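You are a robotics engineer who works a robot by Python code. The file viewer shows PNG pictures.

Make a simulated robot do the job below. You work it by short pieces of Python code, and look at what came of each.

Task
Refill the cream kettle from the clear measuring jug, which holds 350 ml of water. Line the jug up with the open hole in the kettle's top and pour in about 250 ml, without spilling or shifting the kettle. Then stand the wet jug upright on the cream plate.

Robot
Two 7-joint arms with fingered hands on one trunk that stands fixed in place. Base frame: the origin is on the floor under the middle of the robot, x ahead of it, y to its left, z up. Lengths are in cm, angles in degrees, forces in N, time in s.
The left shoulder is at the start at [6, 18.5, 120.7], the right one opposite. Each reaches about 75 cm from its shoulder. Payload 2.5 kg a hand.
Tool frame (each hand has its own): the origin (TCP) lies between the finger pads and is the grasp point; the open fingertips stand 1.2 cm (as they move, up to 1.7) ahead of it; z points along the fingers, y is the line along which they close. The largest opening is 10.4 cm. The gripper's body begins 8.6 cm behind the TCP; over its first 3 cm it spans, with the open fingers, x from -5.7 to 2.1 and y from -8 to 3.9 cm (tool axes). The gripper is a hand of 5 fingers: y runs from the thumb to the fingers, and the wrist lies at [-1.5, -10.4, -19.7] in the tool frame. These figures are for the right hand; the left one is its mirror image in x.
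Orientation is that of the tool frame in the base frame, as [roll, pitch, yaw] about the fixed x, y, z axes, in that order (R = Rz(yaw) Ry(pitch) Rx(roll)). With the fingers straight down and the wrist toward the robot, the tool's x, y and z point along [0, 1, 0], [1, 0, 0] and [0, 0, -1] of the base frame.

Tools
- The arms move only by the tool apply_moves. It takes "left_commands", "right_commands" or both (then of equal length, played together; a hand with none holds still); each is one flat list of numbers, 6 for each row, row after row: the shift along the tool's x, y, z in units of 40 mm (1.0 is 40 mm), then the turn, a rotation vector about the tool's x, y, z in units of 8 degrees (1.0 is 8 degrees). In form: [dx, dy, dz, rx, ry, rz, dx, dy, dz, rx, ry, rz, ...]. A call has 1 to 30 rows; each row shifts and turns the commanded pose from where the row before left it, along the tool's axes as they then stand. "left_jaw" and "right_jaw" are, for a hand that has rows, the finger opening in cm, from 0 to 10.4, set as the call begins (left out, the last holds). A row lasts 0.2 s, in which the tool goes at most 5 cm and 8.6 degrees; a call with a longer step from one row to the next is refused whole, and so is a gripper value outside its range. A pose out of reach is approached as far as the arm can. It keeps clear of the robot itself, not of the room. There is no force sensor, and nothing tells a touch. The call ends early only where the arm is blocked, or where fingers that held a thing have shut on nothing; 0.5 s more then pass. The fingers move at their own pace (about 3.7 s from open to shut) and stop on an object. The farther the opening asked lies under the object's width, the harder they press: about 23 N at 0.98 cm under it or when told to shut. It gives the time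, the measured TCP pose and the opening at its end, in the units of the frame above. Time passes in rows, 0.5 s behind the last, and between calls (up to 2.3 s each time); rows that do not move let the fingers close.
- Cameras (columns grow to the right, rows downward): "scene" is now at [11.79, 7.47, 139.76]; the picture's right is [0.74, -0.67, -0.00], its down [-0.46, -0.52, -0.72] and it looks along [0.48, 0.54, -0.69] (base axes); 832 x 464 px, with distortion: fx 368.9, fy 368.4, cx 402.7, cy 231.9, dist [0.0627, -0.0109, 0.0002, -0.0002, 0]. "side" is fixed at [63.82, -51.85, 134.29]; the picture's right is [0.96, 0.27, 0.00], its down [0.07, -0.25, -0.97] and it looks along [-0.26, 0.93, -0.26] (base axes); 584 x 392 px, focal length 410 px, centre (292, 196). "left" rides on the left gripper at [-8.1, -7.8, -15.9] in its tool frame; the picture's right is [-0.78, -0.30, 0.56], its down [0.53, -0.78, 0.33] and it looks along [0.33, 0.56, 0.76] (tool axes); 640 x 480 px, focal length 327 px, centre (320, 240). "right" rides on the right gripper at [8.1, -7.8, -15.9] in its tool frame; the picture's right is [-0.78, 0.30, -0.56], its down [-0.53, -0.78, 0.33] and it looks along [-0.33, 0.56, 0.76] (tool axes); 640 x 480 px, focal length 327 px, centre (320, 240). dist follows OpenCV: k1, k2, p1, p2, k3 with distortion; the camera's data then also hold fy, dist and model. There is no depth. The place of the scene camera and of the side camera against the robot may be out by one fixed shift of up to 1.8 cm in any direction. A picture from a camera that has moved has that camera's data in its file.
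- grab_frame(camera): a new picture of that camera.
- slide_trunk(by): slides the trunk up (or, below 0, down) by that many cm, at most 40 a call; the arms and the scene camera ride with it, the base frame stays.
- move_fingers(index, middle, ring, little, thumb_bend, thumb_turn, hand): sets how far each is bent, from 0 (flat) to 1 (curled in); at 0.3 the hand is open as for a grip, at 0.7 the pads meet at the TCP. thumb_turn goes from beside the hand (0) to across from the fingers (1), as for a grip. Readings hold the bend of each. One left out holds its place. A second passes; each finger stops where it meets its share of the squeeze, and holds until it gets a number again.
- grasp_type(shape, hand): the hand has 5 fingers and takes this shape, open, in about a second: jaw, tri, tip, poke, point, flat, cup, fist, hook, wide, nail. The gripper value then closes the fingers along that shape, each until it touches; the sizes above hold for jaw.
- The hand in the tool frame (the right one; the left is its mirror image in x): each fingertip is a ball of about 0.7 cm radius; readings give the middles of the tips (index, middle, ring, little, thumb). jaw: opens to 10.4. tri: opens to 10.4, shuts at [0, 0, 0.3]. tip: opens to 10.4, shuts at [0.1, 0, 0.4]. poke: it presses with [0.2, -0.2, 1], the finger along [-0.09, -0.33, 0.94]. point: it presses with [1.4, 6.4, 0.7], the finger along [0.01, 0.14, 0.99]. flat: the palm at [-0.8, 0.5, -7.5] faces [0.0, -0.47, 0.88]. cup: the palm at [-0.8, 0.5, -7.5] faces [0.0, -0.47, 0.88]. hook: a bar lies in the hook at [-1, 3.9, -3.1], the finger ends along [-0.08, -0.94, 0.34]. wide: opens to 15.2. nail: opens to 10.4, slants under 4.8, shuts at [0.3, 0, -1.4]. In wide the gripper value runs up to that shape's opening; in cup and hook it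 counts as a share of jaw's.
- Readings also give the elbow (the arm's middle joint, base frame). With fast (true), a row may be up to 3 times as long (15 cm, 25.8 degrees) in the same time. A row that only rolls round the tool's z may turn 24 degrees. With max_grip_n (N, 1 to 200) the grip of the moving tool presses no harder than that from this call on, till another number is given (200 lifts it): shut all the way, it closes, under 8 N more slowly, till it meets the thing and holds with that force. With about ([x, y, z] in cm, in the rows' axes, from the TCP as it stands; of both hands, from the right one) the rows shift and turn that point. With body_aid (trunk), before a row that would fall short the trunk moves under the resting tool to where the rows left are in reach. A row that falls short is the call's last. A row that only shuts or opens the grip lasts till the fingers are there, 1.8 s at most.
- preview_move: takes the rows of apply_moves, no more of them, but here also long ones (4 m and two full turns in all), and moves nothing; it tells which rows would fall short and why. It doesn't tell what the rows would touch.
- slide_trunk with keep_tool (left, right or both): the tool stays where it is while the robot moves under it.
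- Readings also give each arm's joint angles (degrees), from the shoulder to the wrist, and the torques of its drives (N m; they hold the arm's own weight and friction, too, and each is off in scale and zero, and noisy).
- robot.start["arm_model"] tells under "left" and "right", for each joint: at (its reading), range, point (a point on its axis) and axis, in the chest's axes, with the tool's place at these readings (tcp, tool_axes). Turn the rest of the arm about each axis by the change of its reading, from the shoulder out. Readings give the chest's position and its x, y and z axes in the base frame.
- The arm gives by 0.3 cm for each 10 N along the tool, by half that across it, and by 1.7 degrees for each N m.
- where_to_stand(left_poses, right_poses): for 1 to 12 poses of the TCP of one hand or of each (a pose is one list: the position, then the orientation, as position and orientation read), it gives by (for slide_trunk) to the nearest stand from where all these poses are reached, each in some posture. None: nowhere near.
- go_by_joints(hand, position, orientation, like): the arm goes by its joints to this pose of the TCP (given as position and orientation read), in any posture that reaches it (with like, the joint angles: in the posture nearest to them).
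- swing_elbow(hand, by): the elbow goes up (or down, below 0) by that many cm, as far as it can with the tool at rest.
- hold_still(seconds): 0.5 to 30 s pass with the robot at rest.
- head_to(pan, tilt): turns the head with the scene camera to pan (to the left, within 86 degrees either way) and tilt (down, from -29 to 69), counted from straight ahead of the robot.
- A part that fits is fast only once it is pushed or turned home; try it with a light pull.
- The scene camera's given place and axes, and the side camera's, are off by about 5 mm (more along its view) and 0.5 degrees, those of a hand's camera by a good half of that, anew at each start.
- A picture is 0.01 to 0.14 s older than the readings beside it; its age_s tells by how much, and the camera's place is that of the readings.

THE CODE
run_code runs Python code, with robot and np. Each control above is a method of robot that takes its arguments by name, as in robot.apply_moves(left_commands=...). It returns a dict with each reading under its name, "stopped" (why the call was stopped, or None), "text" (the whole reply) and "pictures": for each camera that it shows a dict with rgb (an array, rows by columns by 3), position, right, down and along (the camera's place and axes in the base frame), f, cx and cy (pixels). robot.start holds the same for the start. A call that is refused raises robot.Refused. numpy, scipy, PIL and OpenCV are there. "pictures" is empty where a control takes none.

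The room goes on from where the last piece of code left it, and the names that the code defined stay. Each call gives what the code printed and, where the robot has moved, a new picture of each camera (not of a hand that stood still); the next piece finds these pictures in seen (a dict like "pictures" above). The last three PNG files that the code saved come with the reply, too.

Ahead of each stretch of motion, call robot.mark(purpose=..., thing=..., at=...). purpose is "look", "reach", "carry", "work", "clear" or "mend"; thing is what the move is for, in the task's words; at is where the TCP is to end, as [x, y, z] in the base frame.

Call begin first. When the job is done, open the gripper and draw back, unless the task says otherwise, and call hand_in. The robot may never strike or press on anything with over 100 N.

Request:
begin()

```text
The code runs in /workdir/runs/start0.
t: 0.0
left_position: [25.09, 29.01, 142.19]
left_orientation: [-179.9, 0.1, 90.0]
left_grip_width: 10.36
left_shape: jaw
left_bend: [0.3, 0.3, 0.3, 0.3, 0.3, 0.97]
left_fingertips: [[-0.6, 5.84, 0.29], [1.14, 5.94, 0.38], [2.78, 5.94, 0.05], [4.26, 5.73, -1.85], [0.04, -5.95, 0.21]]
left_joint angles: [19.2, 137.8, 35.9, 77.0, 133.4, -106.4, 16.5]
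left_joint torques: [1.41, 4.73, 1.76, -2.11, -0.21, 0.66, -0.01]
left_elbow: [0.58, 35.83, 140.99]
right_position: [32.35, 1.28, 133.93]
right_orientation: [-179.9, 0.0, 89.9]
right_grip_width: 10.33
right_shape: jaw
right_bend: [0.3, 0.3, 0.3, 0.3, 0.3, 0.97]
right_fingertips: [[0.6, 5.79, 0.33], [-1.05, 6.0, 0.43], [-2.76, 5.95, -0.02], [-4.29, 5.75, -1.87], [0.03, -5.82, 0.21]]
right_joint angles: [143.1, 14.5, -74.8, 87.5, -74.4, 109.2, -102.0]
right_joint torques: [4.4, 1.58, 1.52, -3.36, -1.09, -0.17, 0.06]
right_elbow: [21.54, -23.6, 142.36]
trunk travel left (down, up): [-76.2, 8.8]
chest position: [0.24, 0.18, 120.72]
chest axes: [[1.0, -0.0002, -0.0018], [0.0002, 1.0, -0.0014], [0.0018, 0.0014, 1.0]]
head pan, tilt: [48.1, 43.9]
at 0 s; pictures: scene, right, left, side
```

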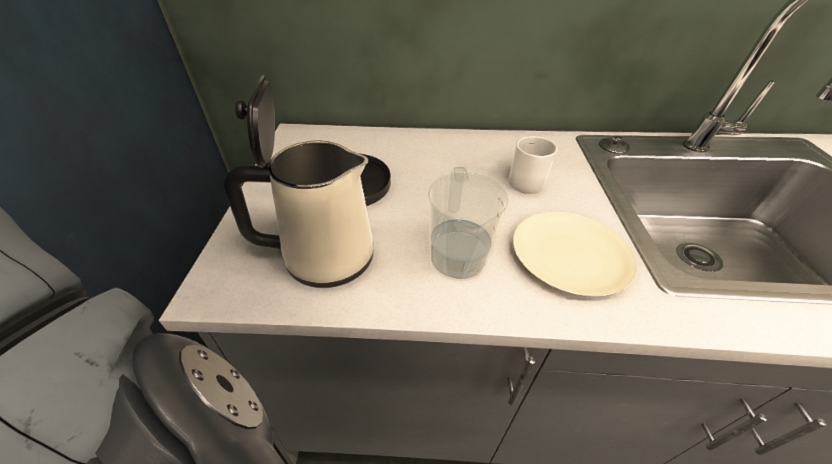

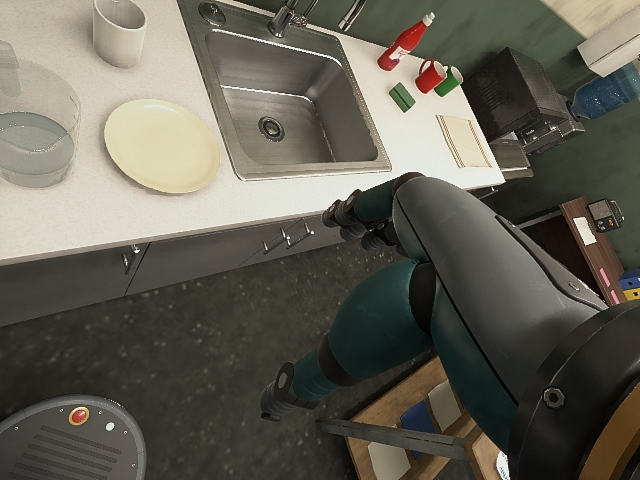

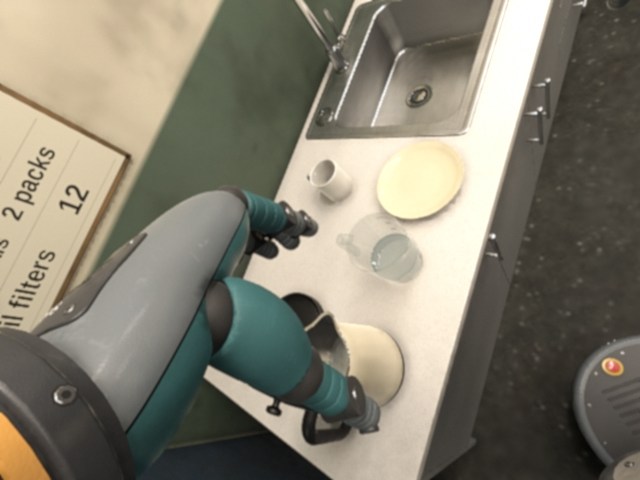

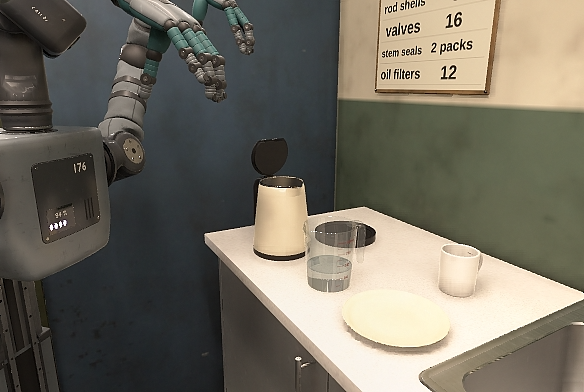

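```python
import numpy as np, cv2, json
from PIL import Image
s=robot.start
print(s.keys())
for k,p in s['pictures'].items():
    print(k,{a:(b if a!='rgb' else b.shape) for a,b in p.items()})
print(json.dumps(s['arm_model'],default=lambda o:np.array(o).tolist()))
P0=s['pictures']
def crop(p,box,sc,name):
    im=Image.fromarray(np.asarray(p['rgb']).astype(np.uint8)).crop(box)
    im=im.resize((im.width*sc,im.height*sc),Image.BICUBIC); im.save(name)
crop(P0['scene'],(200,60,420,310),5,'a.png')
crop(P0['scene'],(400,120,660,310),5,'b.png')
crop(P0['side'],(220,125,500,365),5,'c.png')
```

```text
dict_keys(['stopped', 'text', 't', 'left_position', 'left_orientation', 'left_grip_width', 'left_shape', 'left_bend', 'left_fingertips', 'left_joint angles', 'left_joint torques', 'left_elbow', 'right_position', 'right_orientation', 'right_grip_width', 'right_shape', 'right_bend', 'right_fingertips', 'right_joint angles', 'right_joint torques', 'right_elbow', 'trunk travel left (down, up)', 'chest position', 'chest axes', 'head pan, tilt', 'pictures', 'arm_model'])
scene {'position': array([ 11.79,   7.47, 139.76]), 'right': array([ 7.436e-01, -6.686e-01, -4.000e-04]), 'down': array([-0.4647, -0.5163, -0.7194]), 'along': array([ 0.4808,  0.5351, -0.6946]), 'f': 368.9, 'cx': 402.7, 'cy': 231.9, 'fy': 368.4, 'dist': array([ 0.0627, -0.0109,  0.0002, -0.0002,  0.    ]), 'model': 'radial', 'age_s': 0.098, 'rgb': (464, 832, 3)}
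right {'position': array([ 24.34,   9.36, 149.91]), 'right': array([ 0.2959, -0.7761,  0.5569]), 'down': array([-0.7785, -0.5337, -0.3302]), 'along': array([ 0.5535, -0.3359, -0.7622]), 'f': 327.0, 'cx': 320.0, 'cy': 240.0, 'age_s': 0.091, 'rgb': (480, 640, 3)}
left {'position': array([ 17.26,  20.95, 158.03]), 'right': array([-0.2963, -0.7771, -0.5552]), 'down': array([-0.7775,  0.5339, -0.3323]), 'along': array([ 0.5547,  0.3332, -0.7624]), 'f': 327.0, 'cx': 320.0, 'cy': 240.0, 'age_s': 0.103, 'rgb': (480, 640, 3)}
side {'position': array([ 63.82, -51.85, 134.29]), 'right': array([0.9616, 0.2744, 0.    ]), 'down': array([ 0.0718, -0.2516, -0.9652]), 'along': array([-0.2649,  0.9281, -0.2617]), 'f': 410.4, 'cx': 292.0, 'cy': 196.0, 'age_s': 0.104, 'rgb': (392, 584, 3)}
{"left": {"at": [19.2, 137.84, 35.9, 76.98, 133.37, -106.36, 16.51], "range": [[-66.0, 170.0], [-23.0, 147.0], [-147.0, 147.0], [2.0, 144.0], [-164.0, 164.0], [-115.0, 115.0], [-172.0, 172.0]], "point": [[5.78, 12.31, 0.02], [5.78, 18.33, 0.03], [3.79, 23.76, 5.71], [0.43, 35.56, 20.22], [4.26, 34.83, 27.67], [14.02, 30.09, 41.19], [17.34, 30.1, 36.81]], "axis": [[0.0, -1.0, -0.0014], [0.9438, -0.0005, 0.3306], [0.245, -0.6703, -0.7005], [0.7331, 0.6009, -0.3185], [-0.5629, 0.2732, -0.7801], [-0.2259, -0.9587, -0.1728], [-0.6043, -0.0011, 0.7968]], "slides": [false, false, false, false, false, false, false], "tcp": [24.53, 28.62, 21.5], "tool_axes": [[-0.0004, 1.0, 0.0011], [1.0, 0.0004, 0.0031], [0.0031, 0.0011, -1.0]]}, "right": {"at": [143.12, 14.45, -74.76, 87.53, -74.36, 109.25, -101.99], "range": [[-66.0, 170.0], [-23.0, 147.0], [-147.0, 147.0], [2.0, 144.0], [-164.0, 164.0], [-115.0, 115.0], [-172.0, 172.0]], "point": [[5.78, -12.65, -0.01], [5.78, -18.67, -0.02], [10.47, -20.7, 6.26], [21.3, -23.57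, 21.62], [22.12, -16.63, 26.27], [21.4, -0.64, 32.94], [24.73, -0.63, 28.56]], "axis": [[0.0, -1.0, -0.0014], [0.801, 0.0008, -0.5986], [0.5797, -0.2507, 0.7753], [-0.8121, -0.2553, 0.5247], [-0.0414, 0.9221, 0.3846], [-0.7794, 0.2111, -0.5899], [0.6038, 0.0021, -0.7971]], "slides": [false, false, false, false, false, false, false], "tcp": [31.9, 0.92, 13.25], "tool_axes": [[0.0014, 1.0, 0.0037], [1.0, -0.0015, 0.0025], [0.0025, 0.0037, -1.0]]}}
at 0 s; pictures: a.png, b.png, c.png
```

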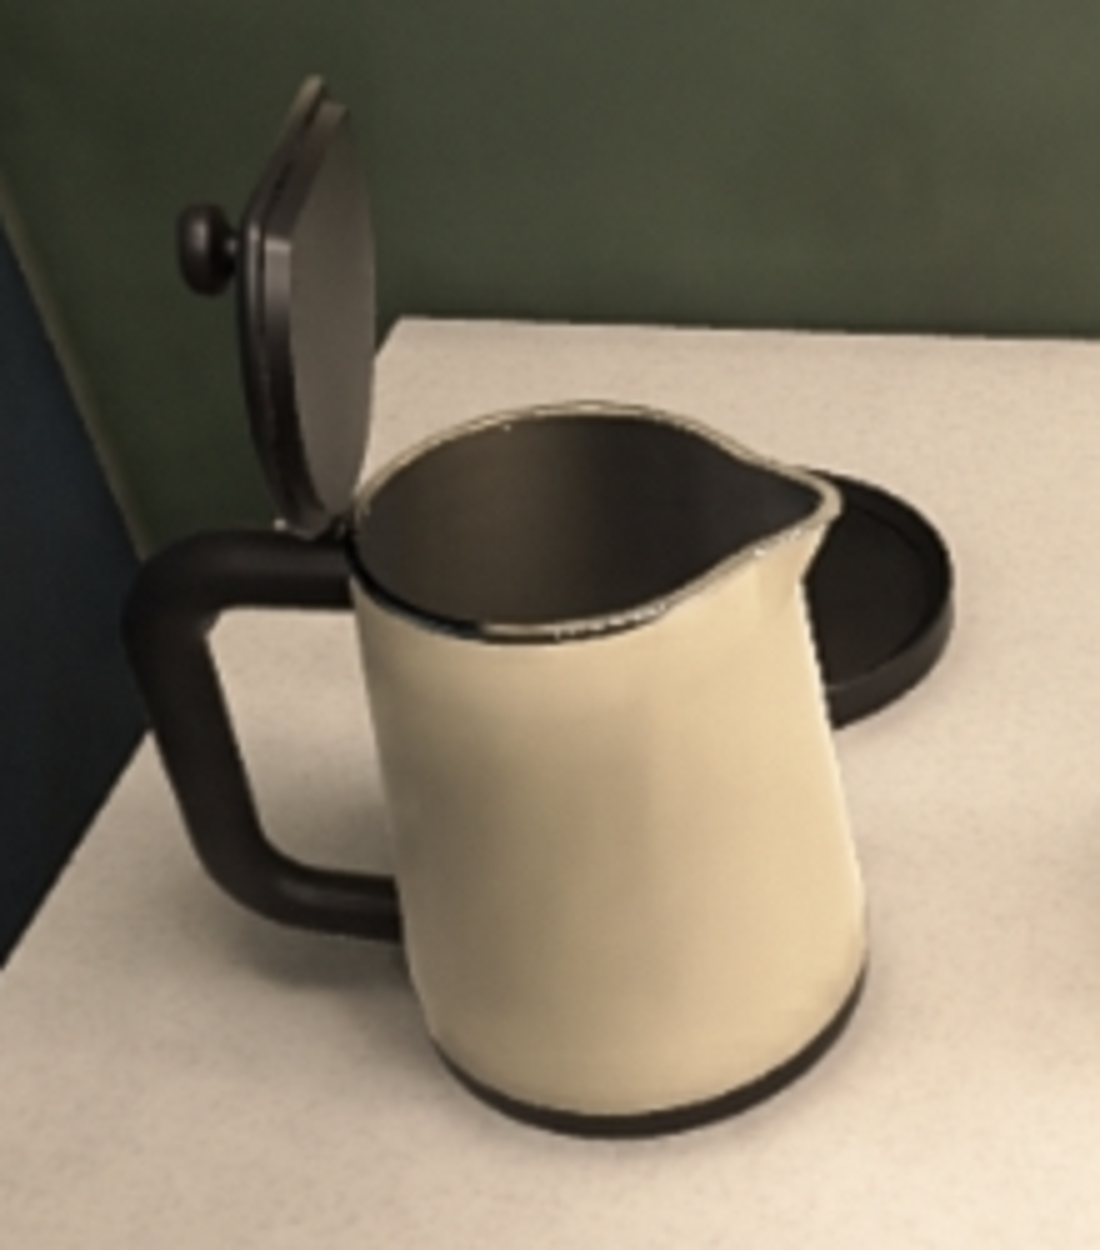

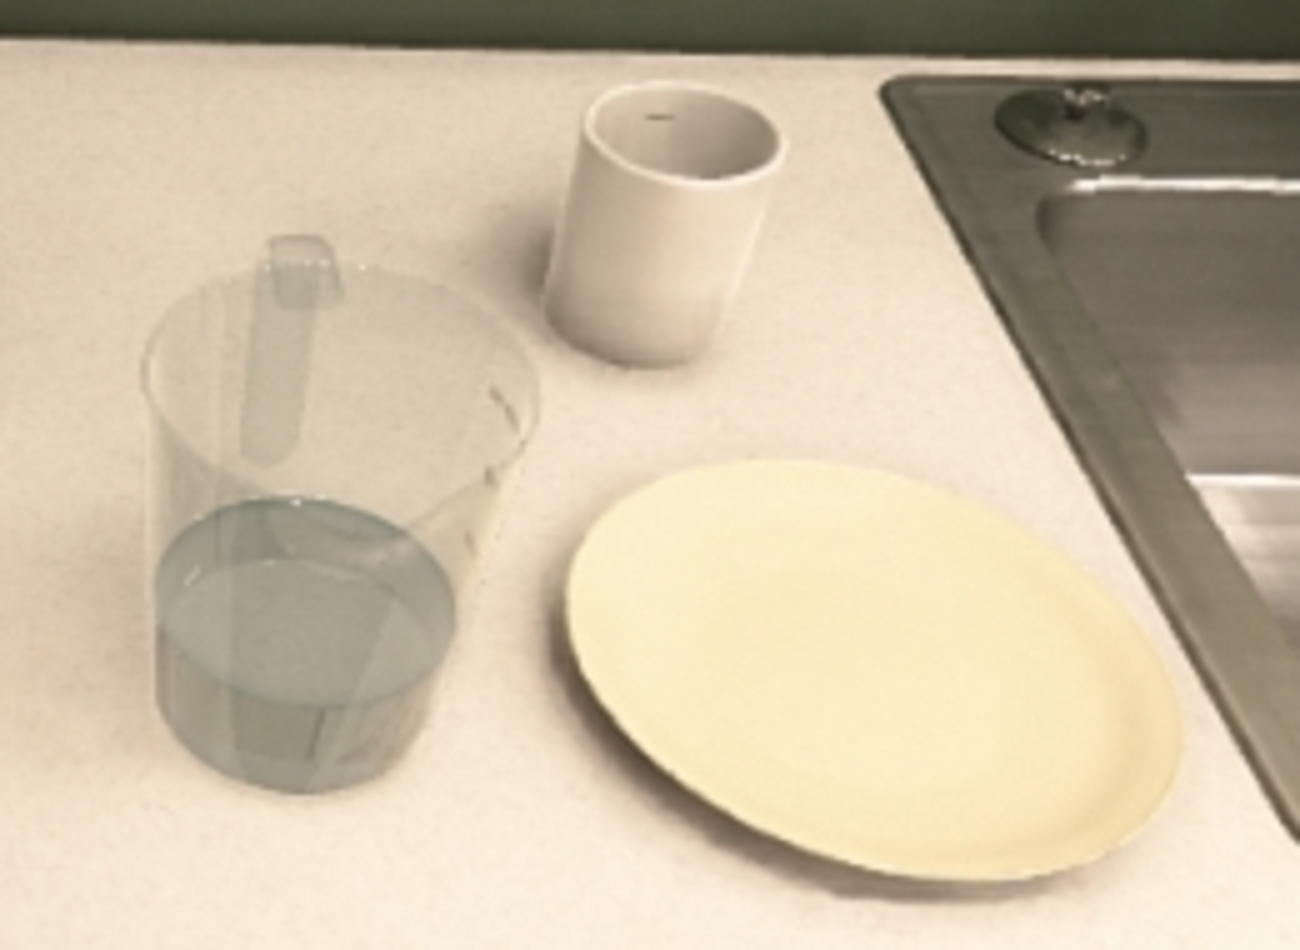

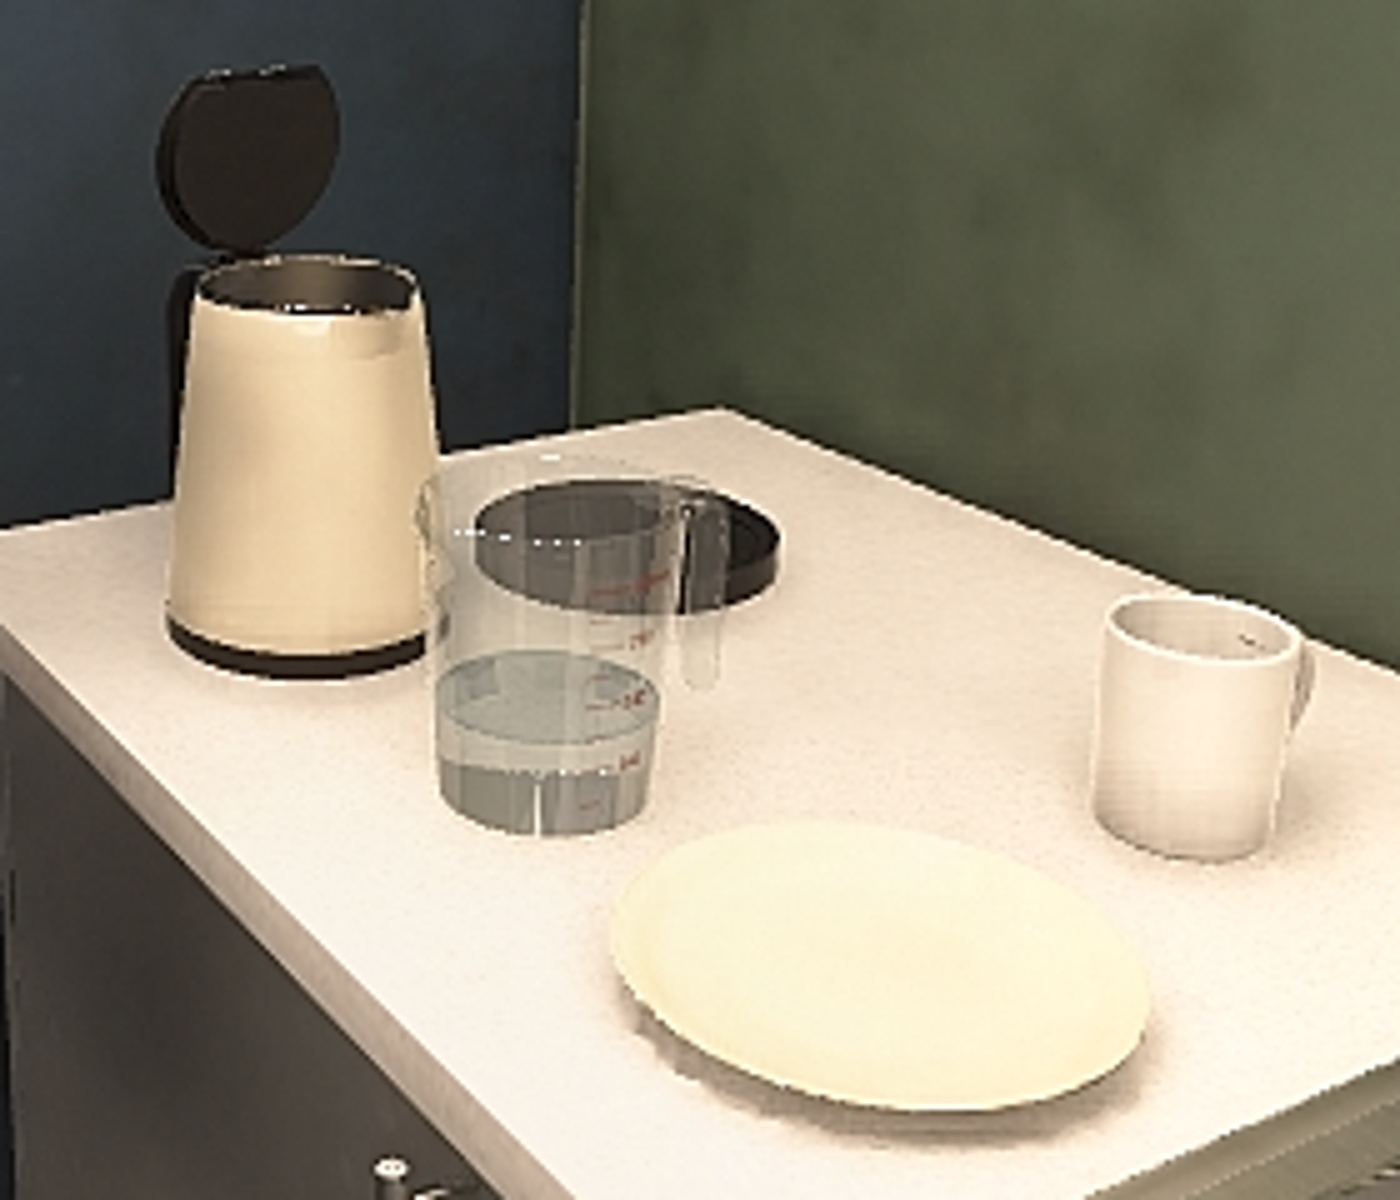

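```python
def crop(p,box,sc,name,grid=10,enh=False):
    a=np.asarray(p['rgb']).astype(np.uint8)
    im=Image.fromarray(a).crop(box)
    im=im.resize((im.width*sc,im.height*sc),Image.BICUBIC)
    a=np.array(im)
    if enh:
        lo,hi=np.percentile(a,1),np.percentile(a,99.5)
        a=np.clip((a.astype(float)-lo)/(hi-lo)*255,0,255).astype(np.uint8)
    a=np.ascontiguousarray(a)
    if grid:
        for x in range((box[0]//grid+1)*grid,box[2],grid):
            X=int((x-box[0]+0.5)*sc); cv2.line(a,(X,0),(X,8),(255,0,0),1)
            if x%(2*grid)==0: cv2.putText(a,str(x),(X-14,22),0,0.45,(255,0,0),1)
        for y in range((box[1]//grid+1)*grid,box[3],grid):
            Y=int((y-box[1]+0.5)*sc); cv2.line(a,(0,Y),(8,Y),(255,0,0),1)
            if y%(2*grid)==0: cv2.putText(a,str(y),(10,Y+5),0,0.45,(255,0,0),1)
    Image.fromarray(a).save(name)
crop(P0['left'],(270,130,480,450),4,'a.png')
crop(P0['right'],(0,0,240,220),5,'b.png')
crop(P0['scene'],(415,155,525,290),9,'c.png',enh=True)
```

```text
at 0 s; pictures: a.png, b.png, c.png
```

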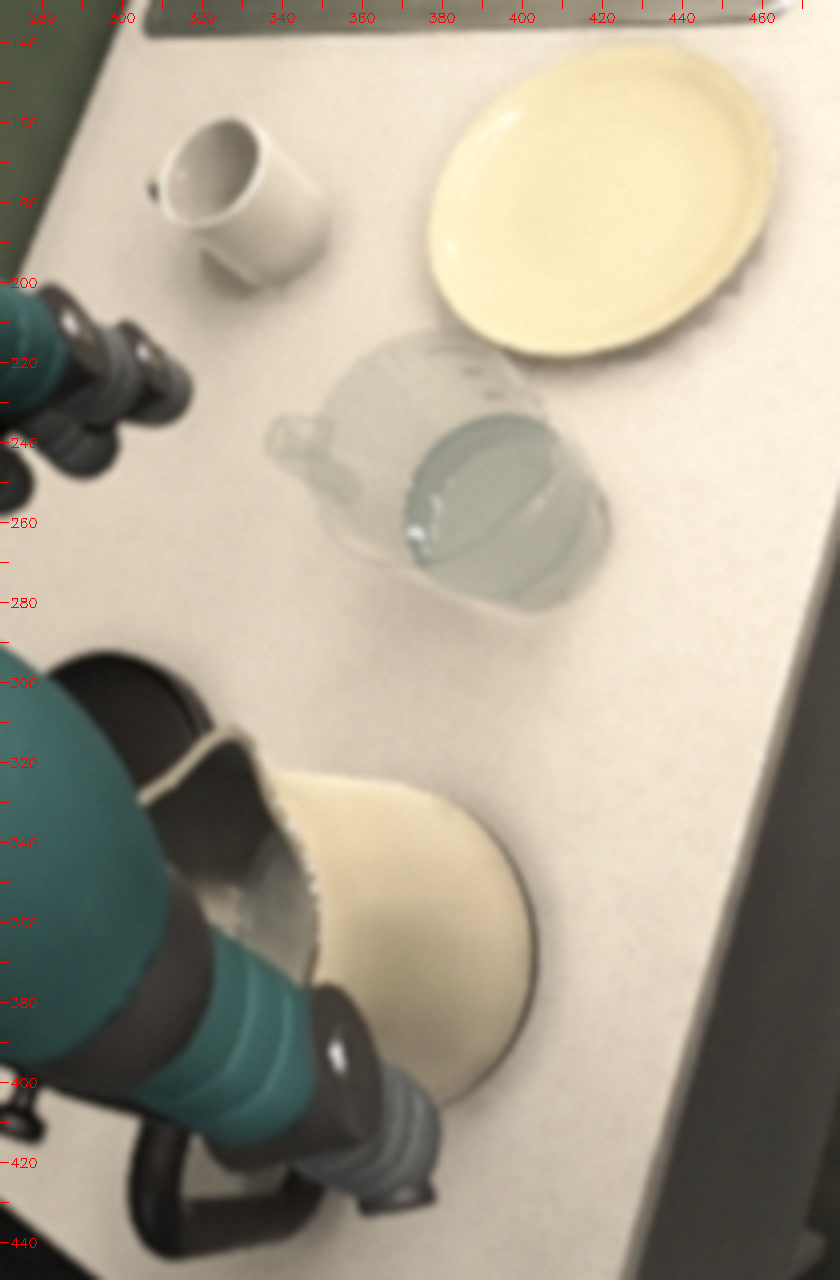

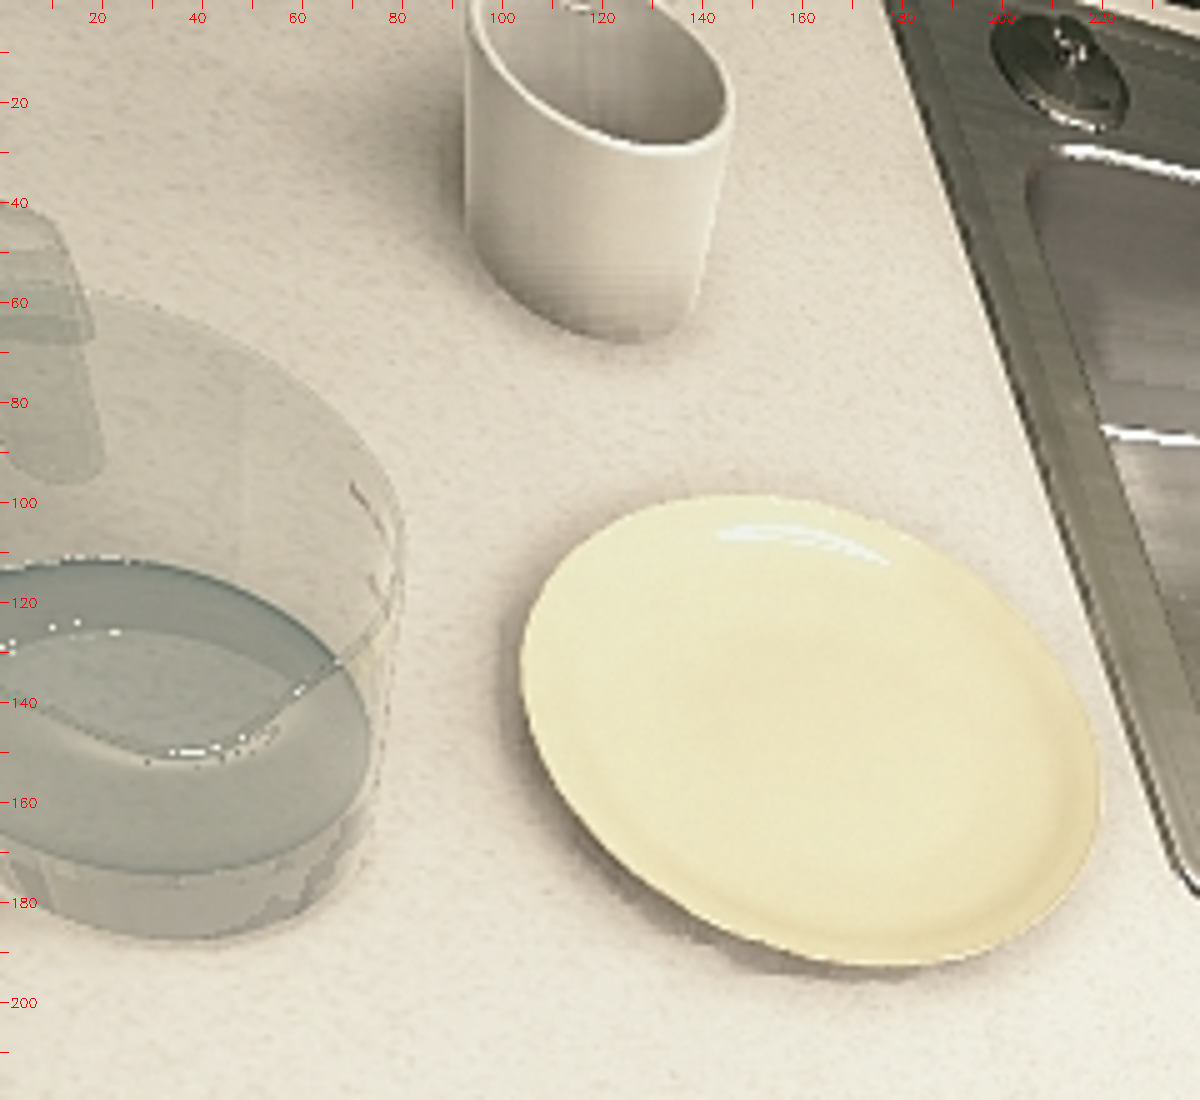

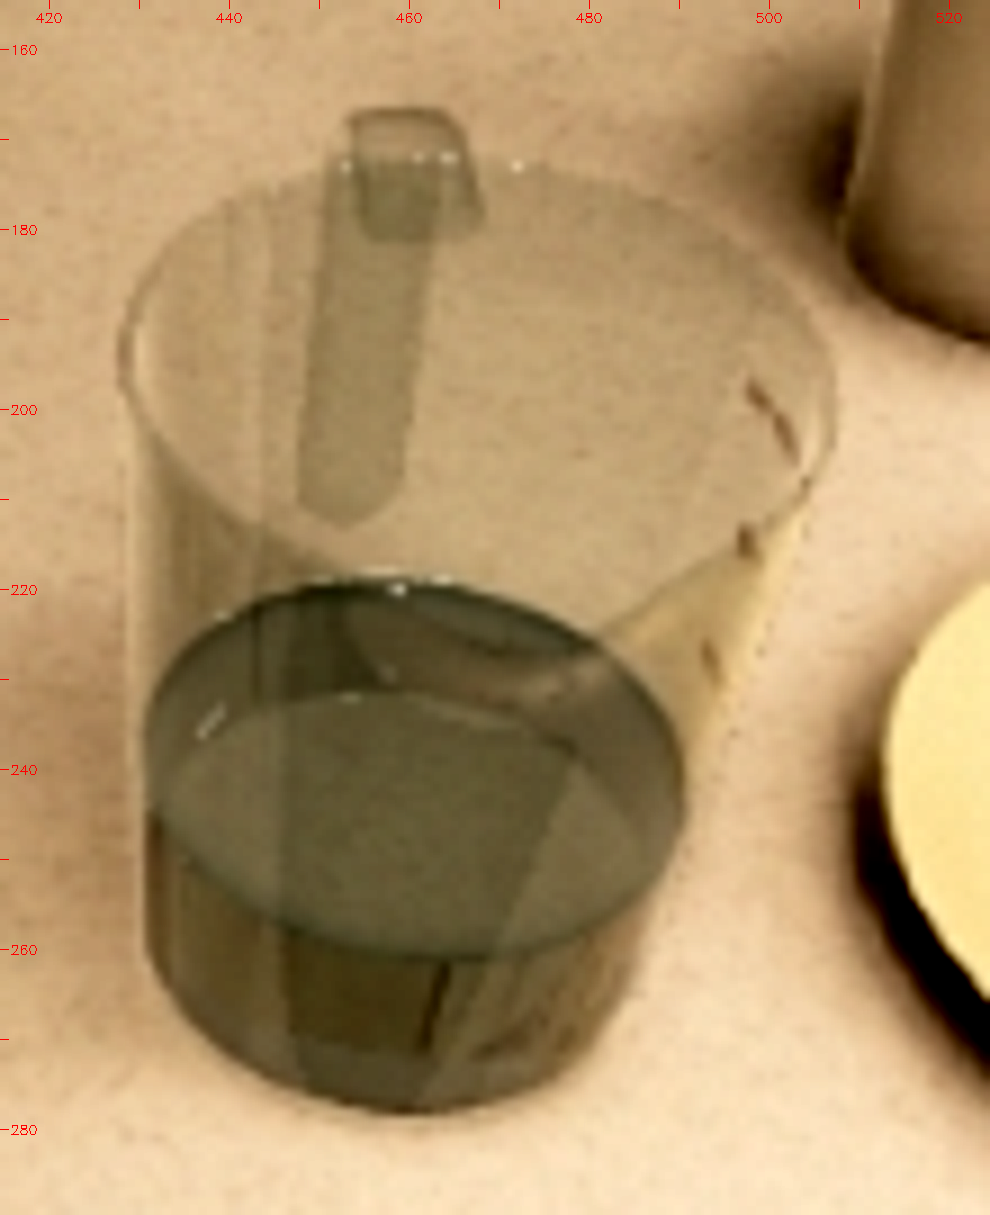

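```python
crop(P0['side'],(295,205,375,300),12,'a.png',enh=True)
crop(P0['side'],(240,130,320,270),9,'b.png')
crop(P0['scene'],(255,125,385,205),9,'c.png')
```

```text
at 0 s; pictures: a.png, b.png, c.png
```

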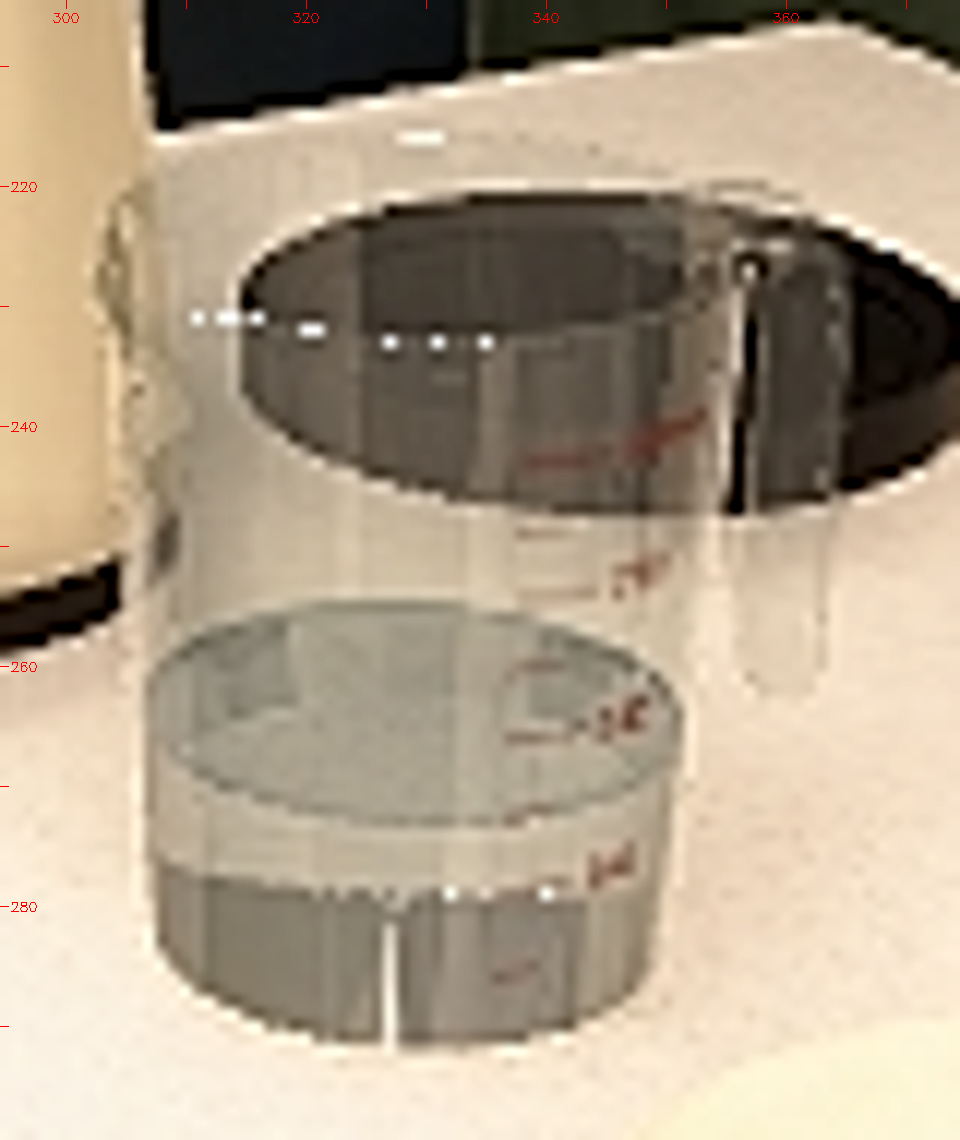

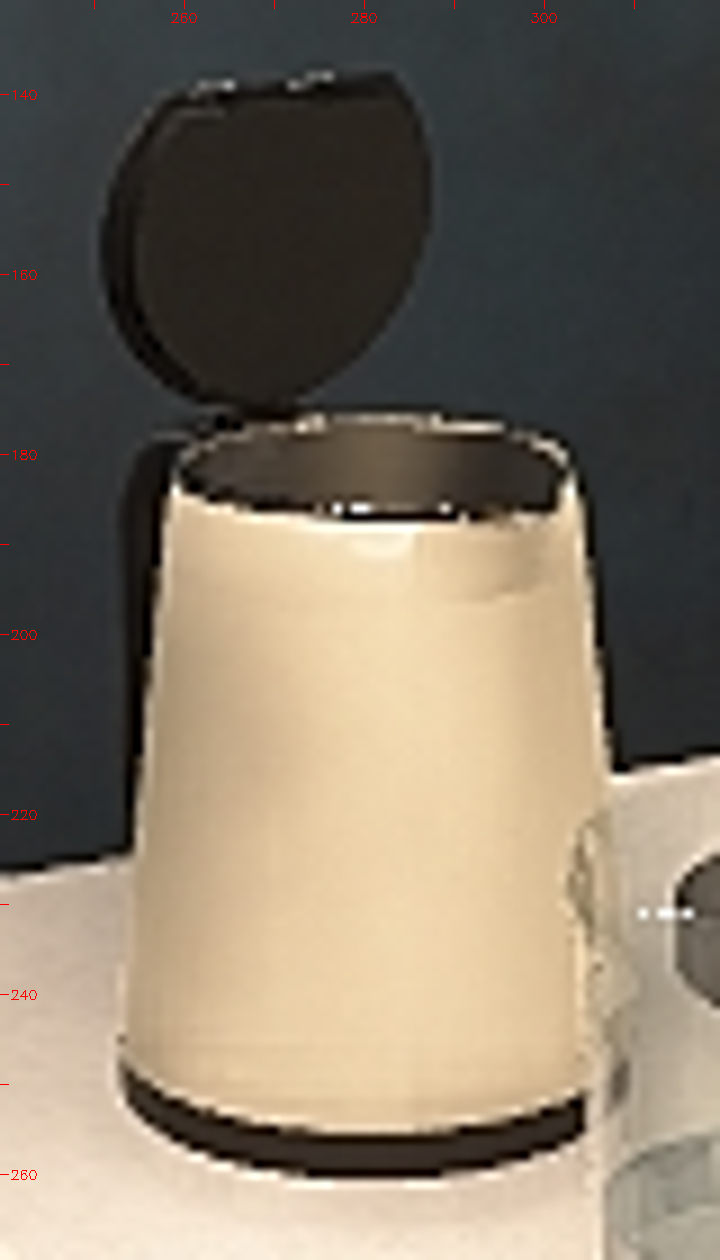

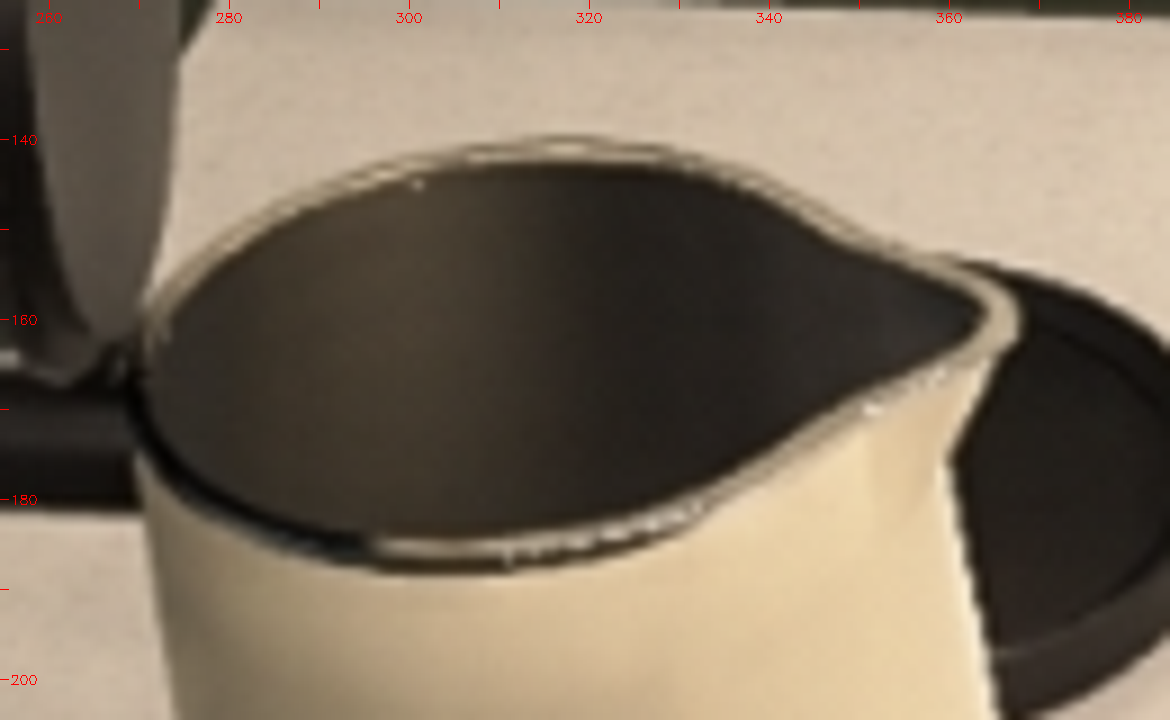

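```python
from scipy.spatial.transform import Rotation as Rot
from scipy.optimize import least_squares
np.set_printoptions(precision=2,suppress=True,linewidth=160)
def camR(p): return np.array([p['right'],p['down'],p['along']]).T
def adj(p,d):
    q=dict(p); R=Rot.from_rotvec(np.radians(d[3:6])).as_matrix()@camR(p)
    q['position']=np.array(p['position'])+d[:3]; q['right'],q['down'],q['along']=R.T; return q
def Kof(p): return np.array([[p['f'],0,p['cx']],[0,p.get('fy',p['f']),p['cy']],[0,0,1.]])
def proj(p,X):
    X=np.atleast_2d(X); c=(X-p['position'])@camR(p)
    x=c[:,0]/c[:,2]; y=c[:,1]/c[:,2]
    if 'dist' in p:
        k1,k2,p1,p2,k3=p['dist']; r2=x*x+y*y; g=1+k1*r2+k2*r2**2+k3*r2**3
        x,y=x*g+2*p1*x*y+p2*(r2+2*x*x), y*g+p1*(r2+2*y*y)+2*p2*x*y
    return np.c_[p['f']*x+p['cx'],p.get('fy',p['f'])*y+p['cy']]
def ray(p,uv):
    uv=np.atleast_2d(np.array(uv,float))
    n=cv2.undistortPoints(uv.reshape(-1,1,2),Kof(p),np.array(p.get('dist',np.zeros(5)),float)).reshape(-1,2)
    d=np.c_[n,np.ones(len(n))]@camR(p).T
    return d/np.linalg.norm(d,axis=1,keepdims=True)
def onz(p,uv,z):
    d=ray(p,uv); return p['position']+d*((z-p['position'][2])/d[:,2])[:,None]
def tri(obs):
    A=np.zeros((3,3));b=np.zeros(3)
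    for p,uv in obs:
        d=ray(p,uv)[0]; M=np.eye(3)-np.outer(d,d); A+=M; b+=M@p['position']
    X=np.linalg.solve(A,b); return X,[ (proj(p,X)[0]-np.array(uv).ravel()) for p,uv in obs]
def px(o,sc,pts): return np.array(pts,float)/sc+np.array(o)   # continuous coords (pixel centre at +0.5)
O={}
O['jrim']={'scene':px((415,155),9,[(120,360),(140,290),(200,220),(280,180),(520,163),(620,190),(720,235),(800,310),(836,390),(825,460),(780,515),(130,410),(180,480)]),
 'right':px((0,0),5,[(110,290),(200,318),(280,360),(350,425),(395,500),(403,550),(390,610),(340,660)]),
 'left':px((270,130),4,[(320,420),(350,370),(400,338),(450,330),(500,355),(308,480),(325,530),(370,563)]),
 'side':px((295,205),12,[(420,135),(590,148),(310,332),(390,343),(485,343),(570,338),(680,300),(715,260),(270,145)])}
O['jwat']={'scene':px((415,155),9,[(145,740),(170,670),(240,610),(330,582),(420,580),(520,610),(620,680),(680,770),(680,830),(630,905),(540,950),(450,960),(340,945),(240,900),(170,830)]),
 'right':px((0,0),5,[(0,570),(100,560),(200,572),(280,610),(340,665),(372,740),(350,810),(280,855),(180,873),(80,862),(0,830)]),
 'left':px((270,130),4,[(405,520),(420,465),(460,428),(510,415),(550,430),(420,565)]),
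 'side':px((295,205),12,[(145,705),(200,640),(300,608),(400,600),(520,612),(620,648),(685,720),(630,790),(520,822),(420,827),(300,812),(200,770)])}
O['jbot']={'scene':px((415,155),9,[(150,960),(190,1030),(270,1085),(350,1108),(420,1113),(500,1098),(570,1060),(620,990)]),
 'right':px((0,0),5,[(20,890),(90,925),(180,940),(260,928),(330,885)]),
 'left':px((270,130),4,[(610,520),(595,575),(540,612)]),
 'side':px((295,205),12,[(165,955),(230,1010),(320,1040),(420,1048),(520,1038),(600,1005),(645,955)])}
O['krim']={'scene':px((255,125),9,[(145,370),(165,305),(240,232),(340,180),(450,155),(560,148),(670,157),(160,440),(240,505),(350,542),(470,552),(580,540),(670,515)]),
 'side':px((240,130),9,[(173,475),(200,445),(310,422),(380,418),(480,425),(550,447),(572,475),(230,510),(300,521),(370,524)]),
 'left':px((270,130),4,[(310,880),(320,920),(318,970)])}
O['kbot']={'scene':px((200,60),5,[(440,1065),(490,1110),(560,1133),(630,1138),(700,1125),(780,1085),(840,1030),(865,975)]),
 'side':px((240,130),9,[(125,1100),(180,1145),(270,1172),(370,1180),(470,1170),(570,1138)]),
 'left':px((270,130),4,[(505,850),(530,905),(539,960),(528,1020),(490,1075)])}
O['plate']={'scene':px((400,120),5,[(567,600),(590,535),(660,480),(780,458),(900,480),(1020,540),(1120,620),(1183,735),(1160,815),(1080,868),(980,880),(860,862),(720,800),(610,700)]),
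 'right':px((0,0),5,[(520,665),(550,580),(630,515),(740,493),(860,515),(980,585),(1060,670),(1103,785),(1075,885),(990,950),(880,965),(760,942),(630,870),(550,770)]),
 'left':px((270,130),4,[(428,240),(450,160),(520,85),(630,45),(720,70),(775,165),(750,255),(670,325),(560,355),(470,325)]),
 'side':px((220,125),5,[(610,935),(650,865),(740,828),(840,820),(970,843),(1090,905),(1150,995),(1110,1065),(1000,1105),(900,1105),(770,1075),(660,1010)])}
O['mug']={'scene':px((400,120),5,[(583,125),(610,90),(670,79),(740,98),(787,145),(760,180),(700,188),(630,172)]),
 'right':px((0,0),5,[(465,15),(490,70),(550,120),(640,153),(700,150),(733,105),(715,50),(670,5)]),
 'left':px((270,130),4,[(160,190),(180,145),(230,118),(263,150),(245,200),(195,226)]),
 'side':px((220,125),5,[(1105,620),(1170,594),(1250,602),(1303,640),(1240,668),(1150,655)])}
def cdist(p,uv,c,r):
    t=np.linspace(0,2*np.pi,361); C=proj(p,np.c_[c[0]+r*np.cos(t),c[1]+r*np.sin(t),np.full_like(t,c[2])])
    a=C[:-1];b=C[1:];ab=b-a
    out=[]
    for q in uv:
        s=np.clip(((q-a)*ab).sum(1)/(ab*ab).sum(1),0,1); d=np.linalg.norm(a+ab*s[:,None]-q,axis=1); i=d.argmin()
        out.append(d[i]*np.sign(ab[i,0]*(q-a[i])[1]-ab[i,1]*(q-a[i])[0]))
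    return np.array(out)
print(tri([(P0['scene'],(159,320)),(P0['side'],(205,234))]),tri([(P0['scene'],(279.5,123.8)),(P0['side'],(364,206.6))]))
cams=['scene','side','left','right']
def unpack(x):
    C={c:adj(P0[c],x[6*i:6*i+6]) for i,c in enumerate(cams)}
    jx,jy,z0,rb,zw,rw,zr,rr,kx,ky,kz,kr,kb,px_,py_,pz,pr,mx,my,mz,mr,c1x,c1y,c2x,c2y=x[24:]
    G={'jrim':((jx,jy,zr),rr),'jwat':((jx,jy,zw),rw),'jbot':((jx,jy,z0+0.25),rb),'krim':((kx,ky,kz),kr),'kbot':((kx,ky,z0+0.1),kb),'plate':((px_,py_,pz),pr),'mug':((mx,my,mz),mr)}
    return C,G,np.array([c1x,c1y,z0]),np.array([c2x,c2y,z0])
def res(x):
    C,G,c1,c2=unpack(x); r=[]
    for k,o in O.items():
        for c,uv in o.items(): r+=list(cdist(C[c],uv,*G[k])/0.7)
    r+=list(proj(C['scene'],c1)[0]-(159.3,320.3))+list(proj(C['side'],c1)[0]-(205,234))+list(proj(C['scene'],c2)[0]-(279.7,123.8))+list(proj(C['side'],c2)[0]-(364,206.6))
    for i,(sp,sr) in enumerate([(1.0,.4),(1.0,.4),(.25,.25),(.25,.25)]):
        r+=list(x[6*i:6*i+3]/sp)+list(x[6*i+3:6*i+6]/sr)
    return np.array(r)
x0=np.r_[np.zeros(24),50,35,90,4.5,95,5,104,6,34,52,110,6,7.5,62,23,92,10,74,43,100,4,10,56,55,90]
f=least_squares(res,x0,loss='soft_l1')
C,G,c1,c2=unpack(f.x)
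print(f.x[:24].reshape(4,6)); 
for k,v in G.items(): print(k,np.array(v[0]),round(v[1],2),{c:round(float(np.std(cdist(C[c],uv,*v))),2) for c,uv in O[k].items()})
print(c1,c2)
```

```text
(array([ 5.43, 55.91, 89.91]), [array([-0.98,  2.9 ]), array([ 1.16, -0.76])]) (array([49.28, 99.49, 89.96]), [array([-0.01,  1.62]), array([ 0.52, -0.95])])
[[-0.43 -0.48  0.21 -0.17 -0.47  0.19]
 [ 0.16 -0.06  0.88 -0.05 -0.04 -0.03]
 [ 0.2  -0.05  0.18 -0.37 -0.03 -0.09]
 [-0.17  0.08 -0.34  0.   -0.07  0.04]]
jrim [ 48.53  33.34 105.23] 5.94 {'scene': 0.4, 'right': 0.56, 'left': 0.45, 'side': 0.7}
jwat [48.53 33.34 95.66] 5.08 {'scene': 0.34, 'right': 0.37, 'left': 0.3, 'side': 0.22}
jbot [48.53 33.34 91.  ] 4.73 {'scene': 0.28, 'right': 0.29, 'left': 0.15, 'side': 0.28}
krim [ 32.17  49.54 110.11] 5.79 {'scene': 0.33, 'side': 0.23, 'left': 0.88}
kbot [32.17 49.54 90.85] 7.79 {'scene': 0.45, 'side': 0.22, 'left': 0.24}
plate [63.72 20.57 92.75] 9.95 {'scene': 0.91, 'right': 0.45, 'left': 0.49, 'side': 0.36}
mug [ 76.59  38.56 100.05] 4.05 {'scene': 0.39, 'right': 0.35, 'left': 0.29, 'side': 0.38}
[ 5.64 54.84 90.75] [49.19 98.83 90.75]
at 0 s; pictures: none, as the robot has not moved
```

```python
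J=np.array([48.53,33.34]); K=np.array([32.17,49.54]); Z0=90.75
def rep(n,obs,ref):
    X,r=tri([(C[c],uv) for c,uv in obs]); d=X[:2]-ref
    print(n,X,'r',round(np.hypot(*d),2),'az',round(np.degrees(np.arctan2(d[1],d[0])),1),np.array(r).round(1).tolist())
rep('spout',[('scene',px((415,155),9,[(515,660)])),('right',px((0,0),5,[(195,758)])),('side',px((295,205),12,[(100,275)]))],J)
rep('hbot',[('scene',px((415,155),9,[(345,505)])),('right',px((0,0),5,[(58,462)])),('side',px((295,205),12,[(782,685)])),('left',px((270,130),4,[(348,492)]))],J)
rep('htop',[('scene',px((415,155),9,[(400,125)])),('side',px((295,205),12,[(790,230)])),('left',px((270,130),4,[(280,437)]))],J)
for c,uv in [('scene',px((415,155),9,[(515,660)])),('right',px((0,0),5,[(195,758)]))]:
    X=onz(C[c],uv,105.2)[0]; d=X[:2]-J; print(c,X,np.hypot(*d),np.degrees(np.arctan2(d[1],d[0])))
for c,uv in [('scene',px((415,155),9,[(180,480),(250,525),(330,570),(410,620),(470,650),(515,660),(560,650),(620,615),(700,565),(780,515)])),('right',px((0,0),5,[(0,685),(50,715),(100,738),(150,755),(195,758),(235,748),(270,720),(300,692),(340,660)]))]:
    X=onz(C[c],uv,105.2); d=X[:,:2]-J; print(c,np.c_[np.hypot(*d.T),np.degrees(np.arctan2(d[:,1],d[:,0]))%360].T)
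rep('kspout',[('scene',px((255,125),9,[(1010,318)])),('left',px((270,130),4,[(232,730)]))],K)
rep('lidknob',[('scene',px((200,60),5,[(200,248)])),('left',px((270,130),4,[(15,1120)]))],K)
rep('lidtop1',[('scene',px((200,60),5,[(316,78)])),('side',px((240,130),9,[(390,75)]))],K)
rep('lidtop2',[('scene',px((200,60),5,[(252,225)])),('side',px((240,130),9,[(170,92)]))],K)
print('edge',onz(C['scene'],[(160,320),(500,337),(830,357)],Z0))
print('back',onz(C['scene'],[(280,124),(570,131)],Z0))
print('sink',onz(C['scene'],[(576,136),(668,294)],Z0))
print('base',onz(C['side'],[(315,230),(376,232),(345,221),(345,243)],Z0+2))
rep('tap',[('scene',(700,148)),('right',(277,33)),('left',(340,68))],J)
```

```text
spout [ 43.59  27.91 105.47] r 7.34 az -132.3 [[2.2, -1.6], [-3.1, -0.4], [-0.8, 1.1]]
hbot [54.92 40.7  93.77] r 9.75 az 49.0 [[-0.4, -0.5], [0.2, 0.1], [0.7, -0.3], [1.0, 0.4]]
htop [ 54.52  40.11 103.61] r 9.04 az 48.5 [[0.4, 1.0], [-0.2, -0.3], [-0.7, -0.1]]
scene [ 43.36  28.06 105.2 ] 7.383500529013048 -134.39569824833833
right [ 43.86  27.79 105.2 ] 7.256229874003387 -130.04659070012804
scene [[  6.07   5.94   6.1    6.74   7.23   7.38   7.16   6.5    5.91   5.87]
 [169.5  184.02 199.13 212.4  220.3  225.6  231.28 240.88 257.23 275.98]]
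right [[  5.9    6.36   6.78   7.15   7.26   7.1    6.57   6.13   5.9 ]
 [200.31 209.12 216.74 223.66 229.95 236.41 244.51 253.31 265.93]]
kspout [ 38.82  45.18 109.75] r 7.95 az -33.3 [[0.3, -0.1], [-0.0, 0.2]]
lidknob [ 26.36  54.36 117.99] r 7.55 az 140.3 [[1.5, -0.1], [-0.1, 1.4]]
lidtop1 [ 30.82  55.72 120.81] r 6.33 az 102.3 [[-0.0, -0.7], [-0.1, 0.3]]
lidtop2 [ 25.98  49.35 120.77] r 6.19 az -178.2 [[0.0, -2.4], [-0.5, 0.9]]
edge [[  5.72  54.8   90.75]
 [ 41.66  18.75  90.75]
 [ 73.37 -12.27  90.75]]
back [[ 49.05  98.61  90.75]
 [105.07  44.58  90.75]]
sink [[103.84  42.16  90.75]
 [ 68.29   6.02  90.75]]
base [[38.67 62.31 92.75]
 [56.52 65.61 92.75]
 [46.08 73.22 92.75]
 [49.   54.33 92.75]]
tap [123.58  20.06  88.56] r 76.22 az -10.0 [[-3.6, 1.4], [0.2, -2.4], [1.8, -1.6]]
at 0 s; pictures: none, as the robot has not moved
```

```python
AM=s['arm_model']['left']; CH=np.array(s['chest position']); CA=np.array(s['chest axes']).T
def fk(q,dz=0,full=False):
    R=np.eye(3); t=np.zeros(3); pts=[]; axs=[]
    for i in range(7):
        a=np.array(AM['axis'][i]); a/=np.linalg.norm(a); p=np.array(AM['point'][i])
        pts.append(R@p+t); axs.append(R@a)
        Ri=Rot.from_rotvec(a*np.radians(q[i]-AM['at'][i])).as_matrix()
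        t=t+R@(p-Ri@p); R=R@Ri
    o=CH+[0,0,dz]
    P=CA@(R@np.array(AM['tcp'])+t)+o; RR=CA@R@np.array(AM['tool_axes']).T
    if full: return P,RR,np.array(pts)@CA.T+o,np.array(axs)@CA.T
    return P,RR
LO,HI=np.array(AM['range']).T
print(fk(AM['at']))
def Rside(az,pitch=0,roll=0):
    a=np.radians(az); z=np.array([np.cos(a),np.sin(a),0]); x=np.array([0,0,-1.]); y=np.cross(z,x)
    return np.c_[x,y,z]@Rot.from_euler('y',pitch,degrees=True).as_matrix()@Rot.from_euler('z',roll,degrees=True).as_matrix()
def rpy(R): return Rot.from_matrix(R).as_euler('xyz',degrees=True)
def Rof(o): return Rot.from_euler('xyz',o,degrees=True).as_matrix()
def ik(P,R,q0,dz=0,w=0.002):
    def r(q):
        p,RR=fk(q,dz); return np.r_[p-P,np.degrees(Rot.from_matrix(RR@R.T).as_rotvec())*0.5,w*(q-q0)]
    f=least_squares(r,np.clip(q0,LO+2.1,HI-2.1),bounds=(LO+2,HI-2)); return f.x,np.linalg.norm(f.fun[:6])
rng=np.random.default_rng(0)
for az in (50,60,65,70,75,80):
    R=Rside(az); P=np.r_[J,99]+R[:,2]*1.2
    try: w=robot.where_to_stand(left_poses=[list(P)+list(rpy(R))]); print(az,w['text'])
    except Exception as e: print(az,e)
    for dz in (0,-10):
        for q0 in ([30,10,0,60,90,-90,0],[30,10,0,60,-90,90,0],[30,10,0,60,90,90,0],[30,10,0,60,-90,-90,0]):
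            q,e=ik(P,R,np.array(q0,float),dz)
            if e<0.1: print('   ',dz,q.round(0),fk(q,dz,True)[2][[3,5]].round(1).tolist())
crop(P0['side'],(0,0,280,300),4,'a.png')
```

```text
(array([ 24.81,  28.83, 142.14]), array([[-0.,  1.,  0.],
       [ 1.,  0., -0.],
       [-0.,  0., -1.]]))
solution.py:74: UserWarning: Gimbal lock detected. Setting third angle to zero since it is not possible to uniquely determine all angles.
50 by: -10.0
    0 [ 27. -21.  19.  69.  64.  78.  -1.] [[19.3, 9.4, 98.9], [44.6, 12.4, 97.5]]
    0 [25. -4. -7. 69. 89. 95. -5.] [[19.3, 16.2, 97.2], [44.6, 12.4, 97.5]]
    -10 [ 30. -21.  11.  86.  69.  78. -22.] [[20.5, 9.2, 89.8], [44.6, 12.4, 97.5]]
    -10 [ 30.  -4.  -8.  86.  88.  96. -26.] [[21.1, 16.3, 88.3], [44.6, 12.4, 97.5]]
60 by: -20.0
    0 [ 38. -21.  27.  54.  58.  89.   6.] [[23.2, 9.8, 101.7], [48.3, 12.1, 97.5]]
    0 [ 35.  -7.  -4.  54.  87. 104.   1.] [[23.1, 15.3, 99.9], [48.3, 12.1, 97.5]]
    -10 [ 37.  -6.  -5.  72.  83. 104. -21.] [[23.9, 15.4, 90.6], [48.3, 12.1, 97.5]]
    -10 [  38.   -4.   -9.   72.  -94. -106.  159.] [[24.0, 16.3, 90.6], [48.3, 12.1, 97.5]]
65 by: -20.0
    0 [ 43. -17.  25.  43.  62.  98.   8.] [[25.2, 11.4, 102.9], [50.2, 12.1, 97.5]]
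    0 [ 41.  -7.  -2.  43.  87. 108.   6.] [[25.1, 15.1, 101.8], [50.2, 12.1, 97.5]]
    -10 [ 42.  -7.  -4.  65.  82. 108. -18.] [[25.4, 15.2, 92.1], [50.2, 12.1, 97.5]]
    -10 [  42.   -4.   -8.   65.  -94. -110.  162.] [[25.5, 16.1, 92.1], [50.2, 12.1, 97.5]]
70 by: -20.0
    0 [ 50. -12.  21.  29.  70. 107.  14.] [[27.6, 13.6, 105.1], [52.0, 12.4, 97.5]]
    0 [ 49.  -7.   1.  28.  89. 112.  13.] [[27.6, 15.1, 104.8], [52.0, 12.4, 97.5]]
    -10 [ 47.  -7.  -3.  56.  82. 113. -14.] [[26.9, 15.2, 93.8], [52.0, 12.4, 97.5]]
    -10 [  47.   -6.   -3.   56.  -98. -113.  166.] [[26.9, 15.3, 93.7], [52.0, 12.4, 97.5]]
75 by: -20.0
    -10 [ 52. -11.   9.  46.  73. 113.  -8.] [[28.3, 13.8, 96.1], [53.8, 12.7, 97.5]]
80 by: -20.0
    -10 [ 62. -15.  34.  32.  55. 113.   2.] [[30.1, 12.7, 99.8], [55.6, 13.3, 97.5]]
at 0 s; pictures: scene, side, a.png
```

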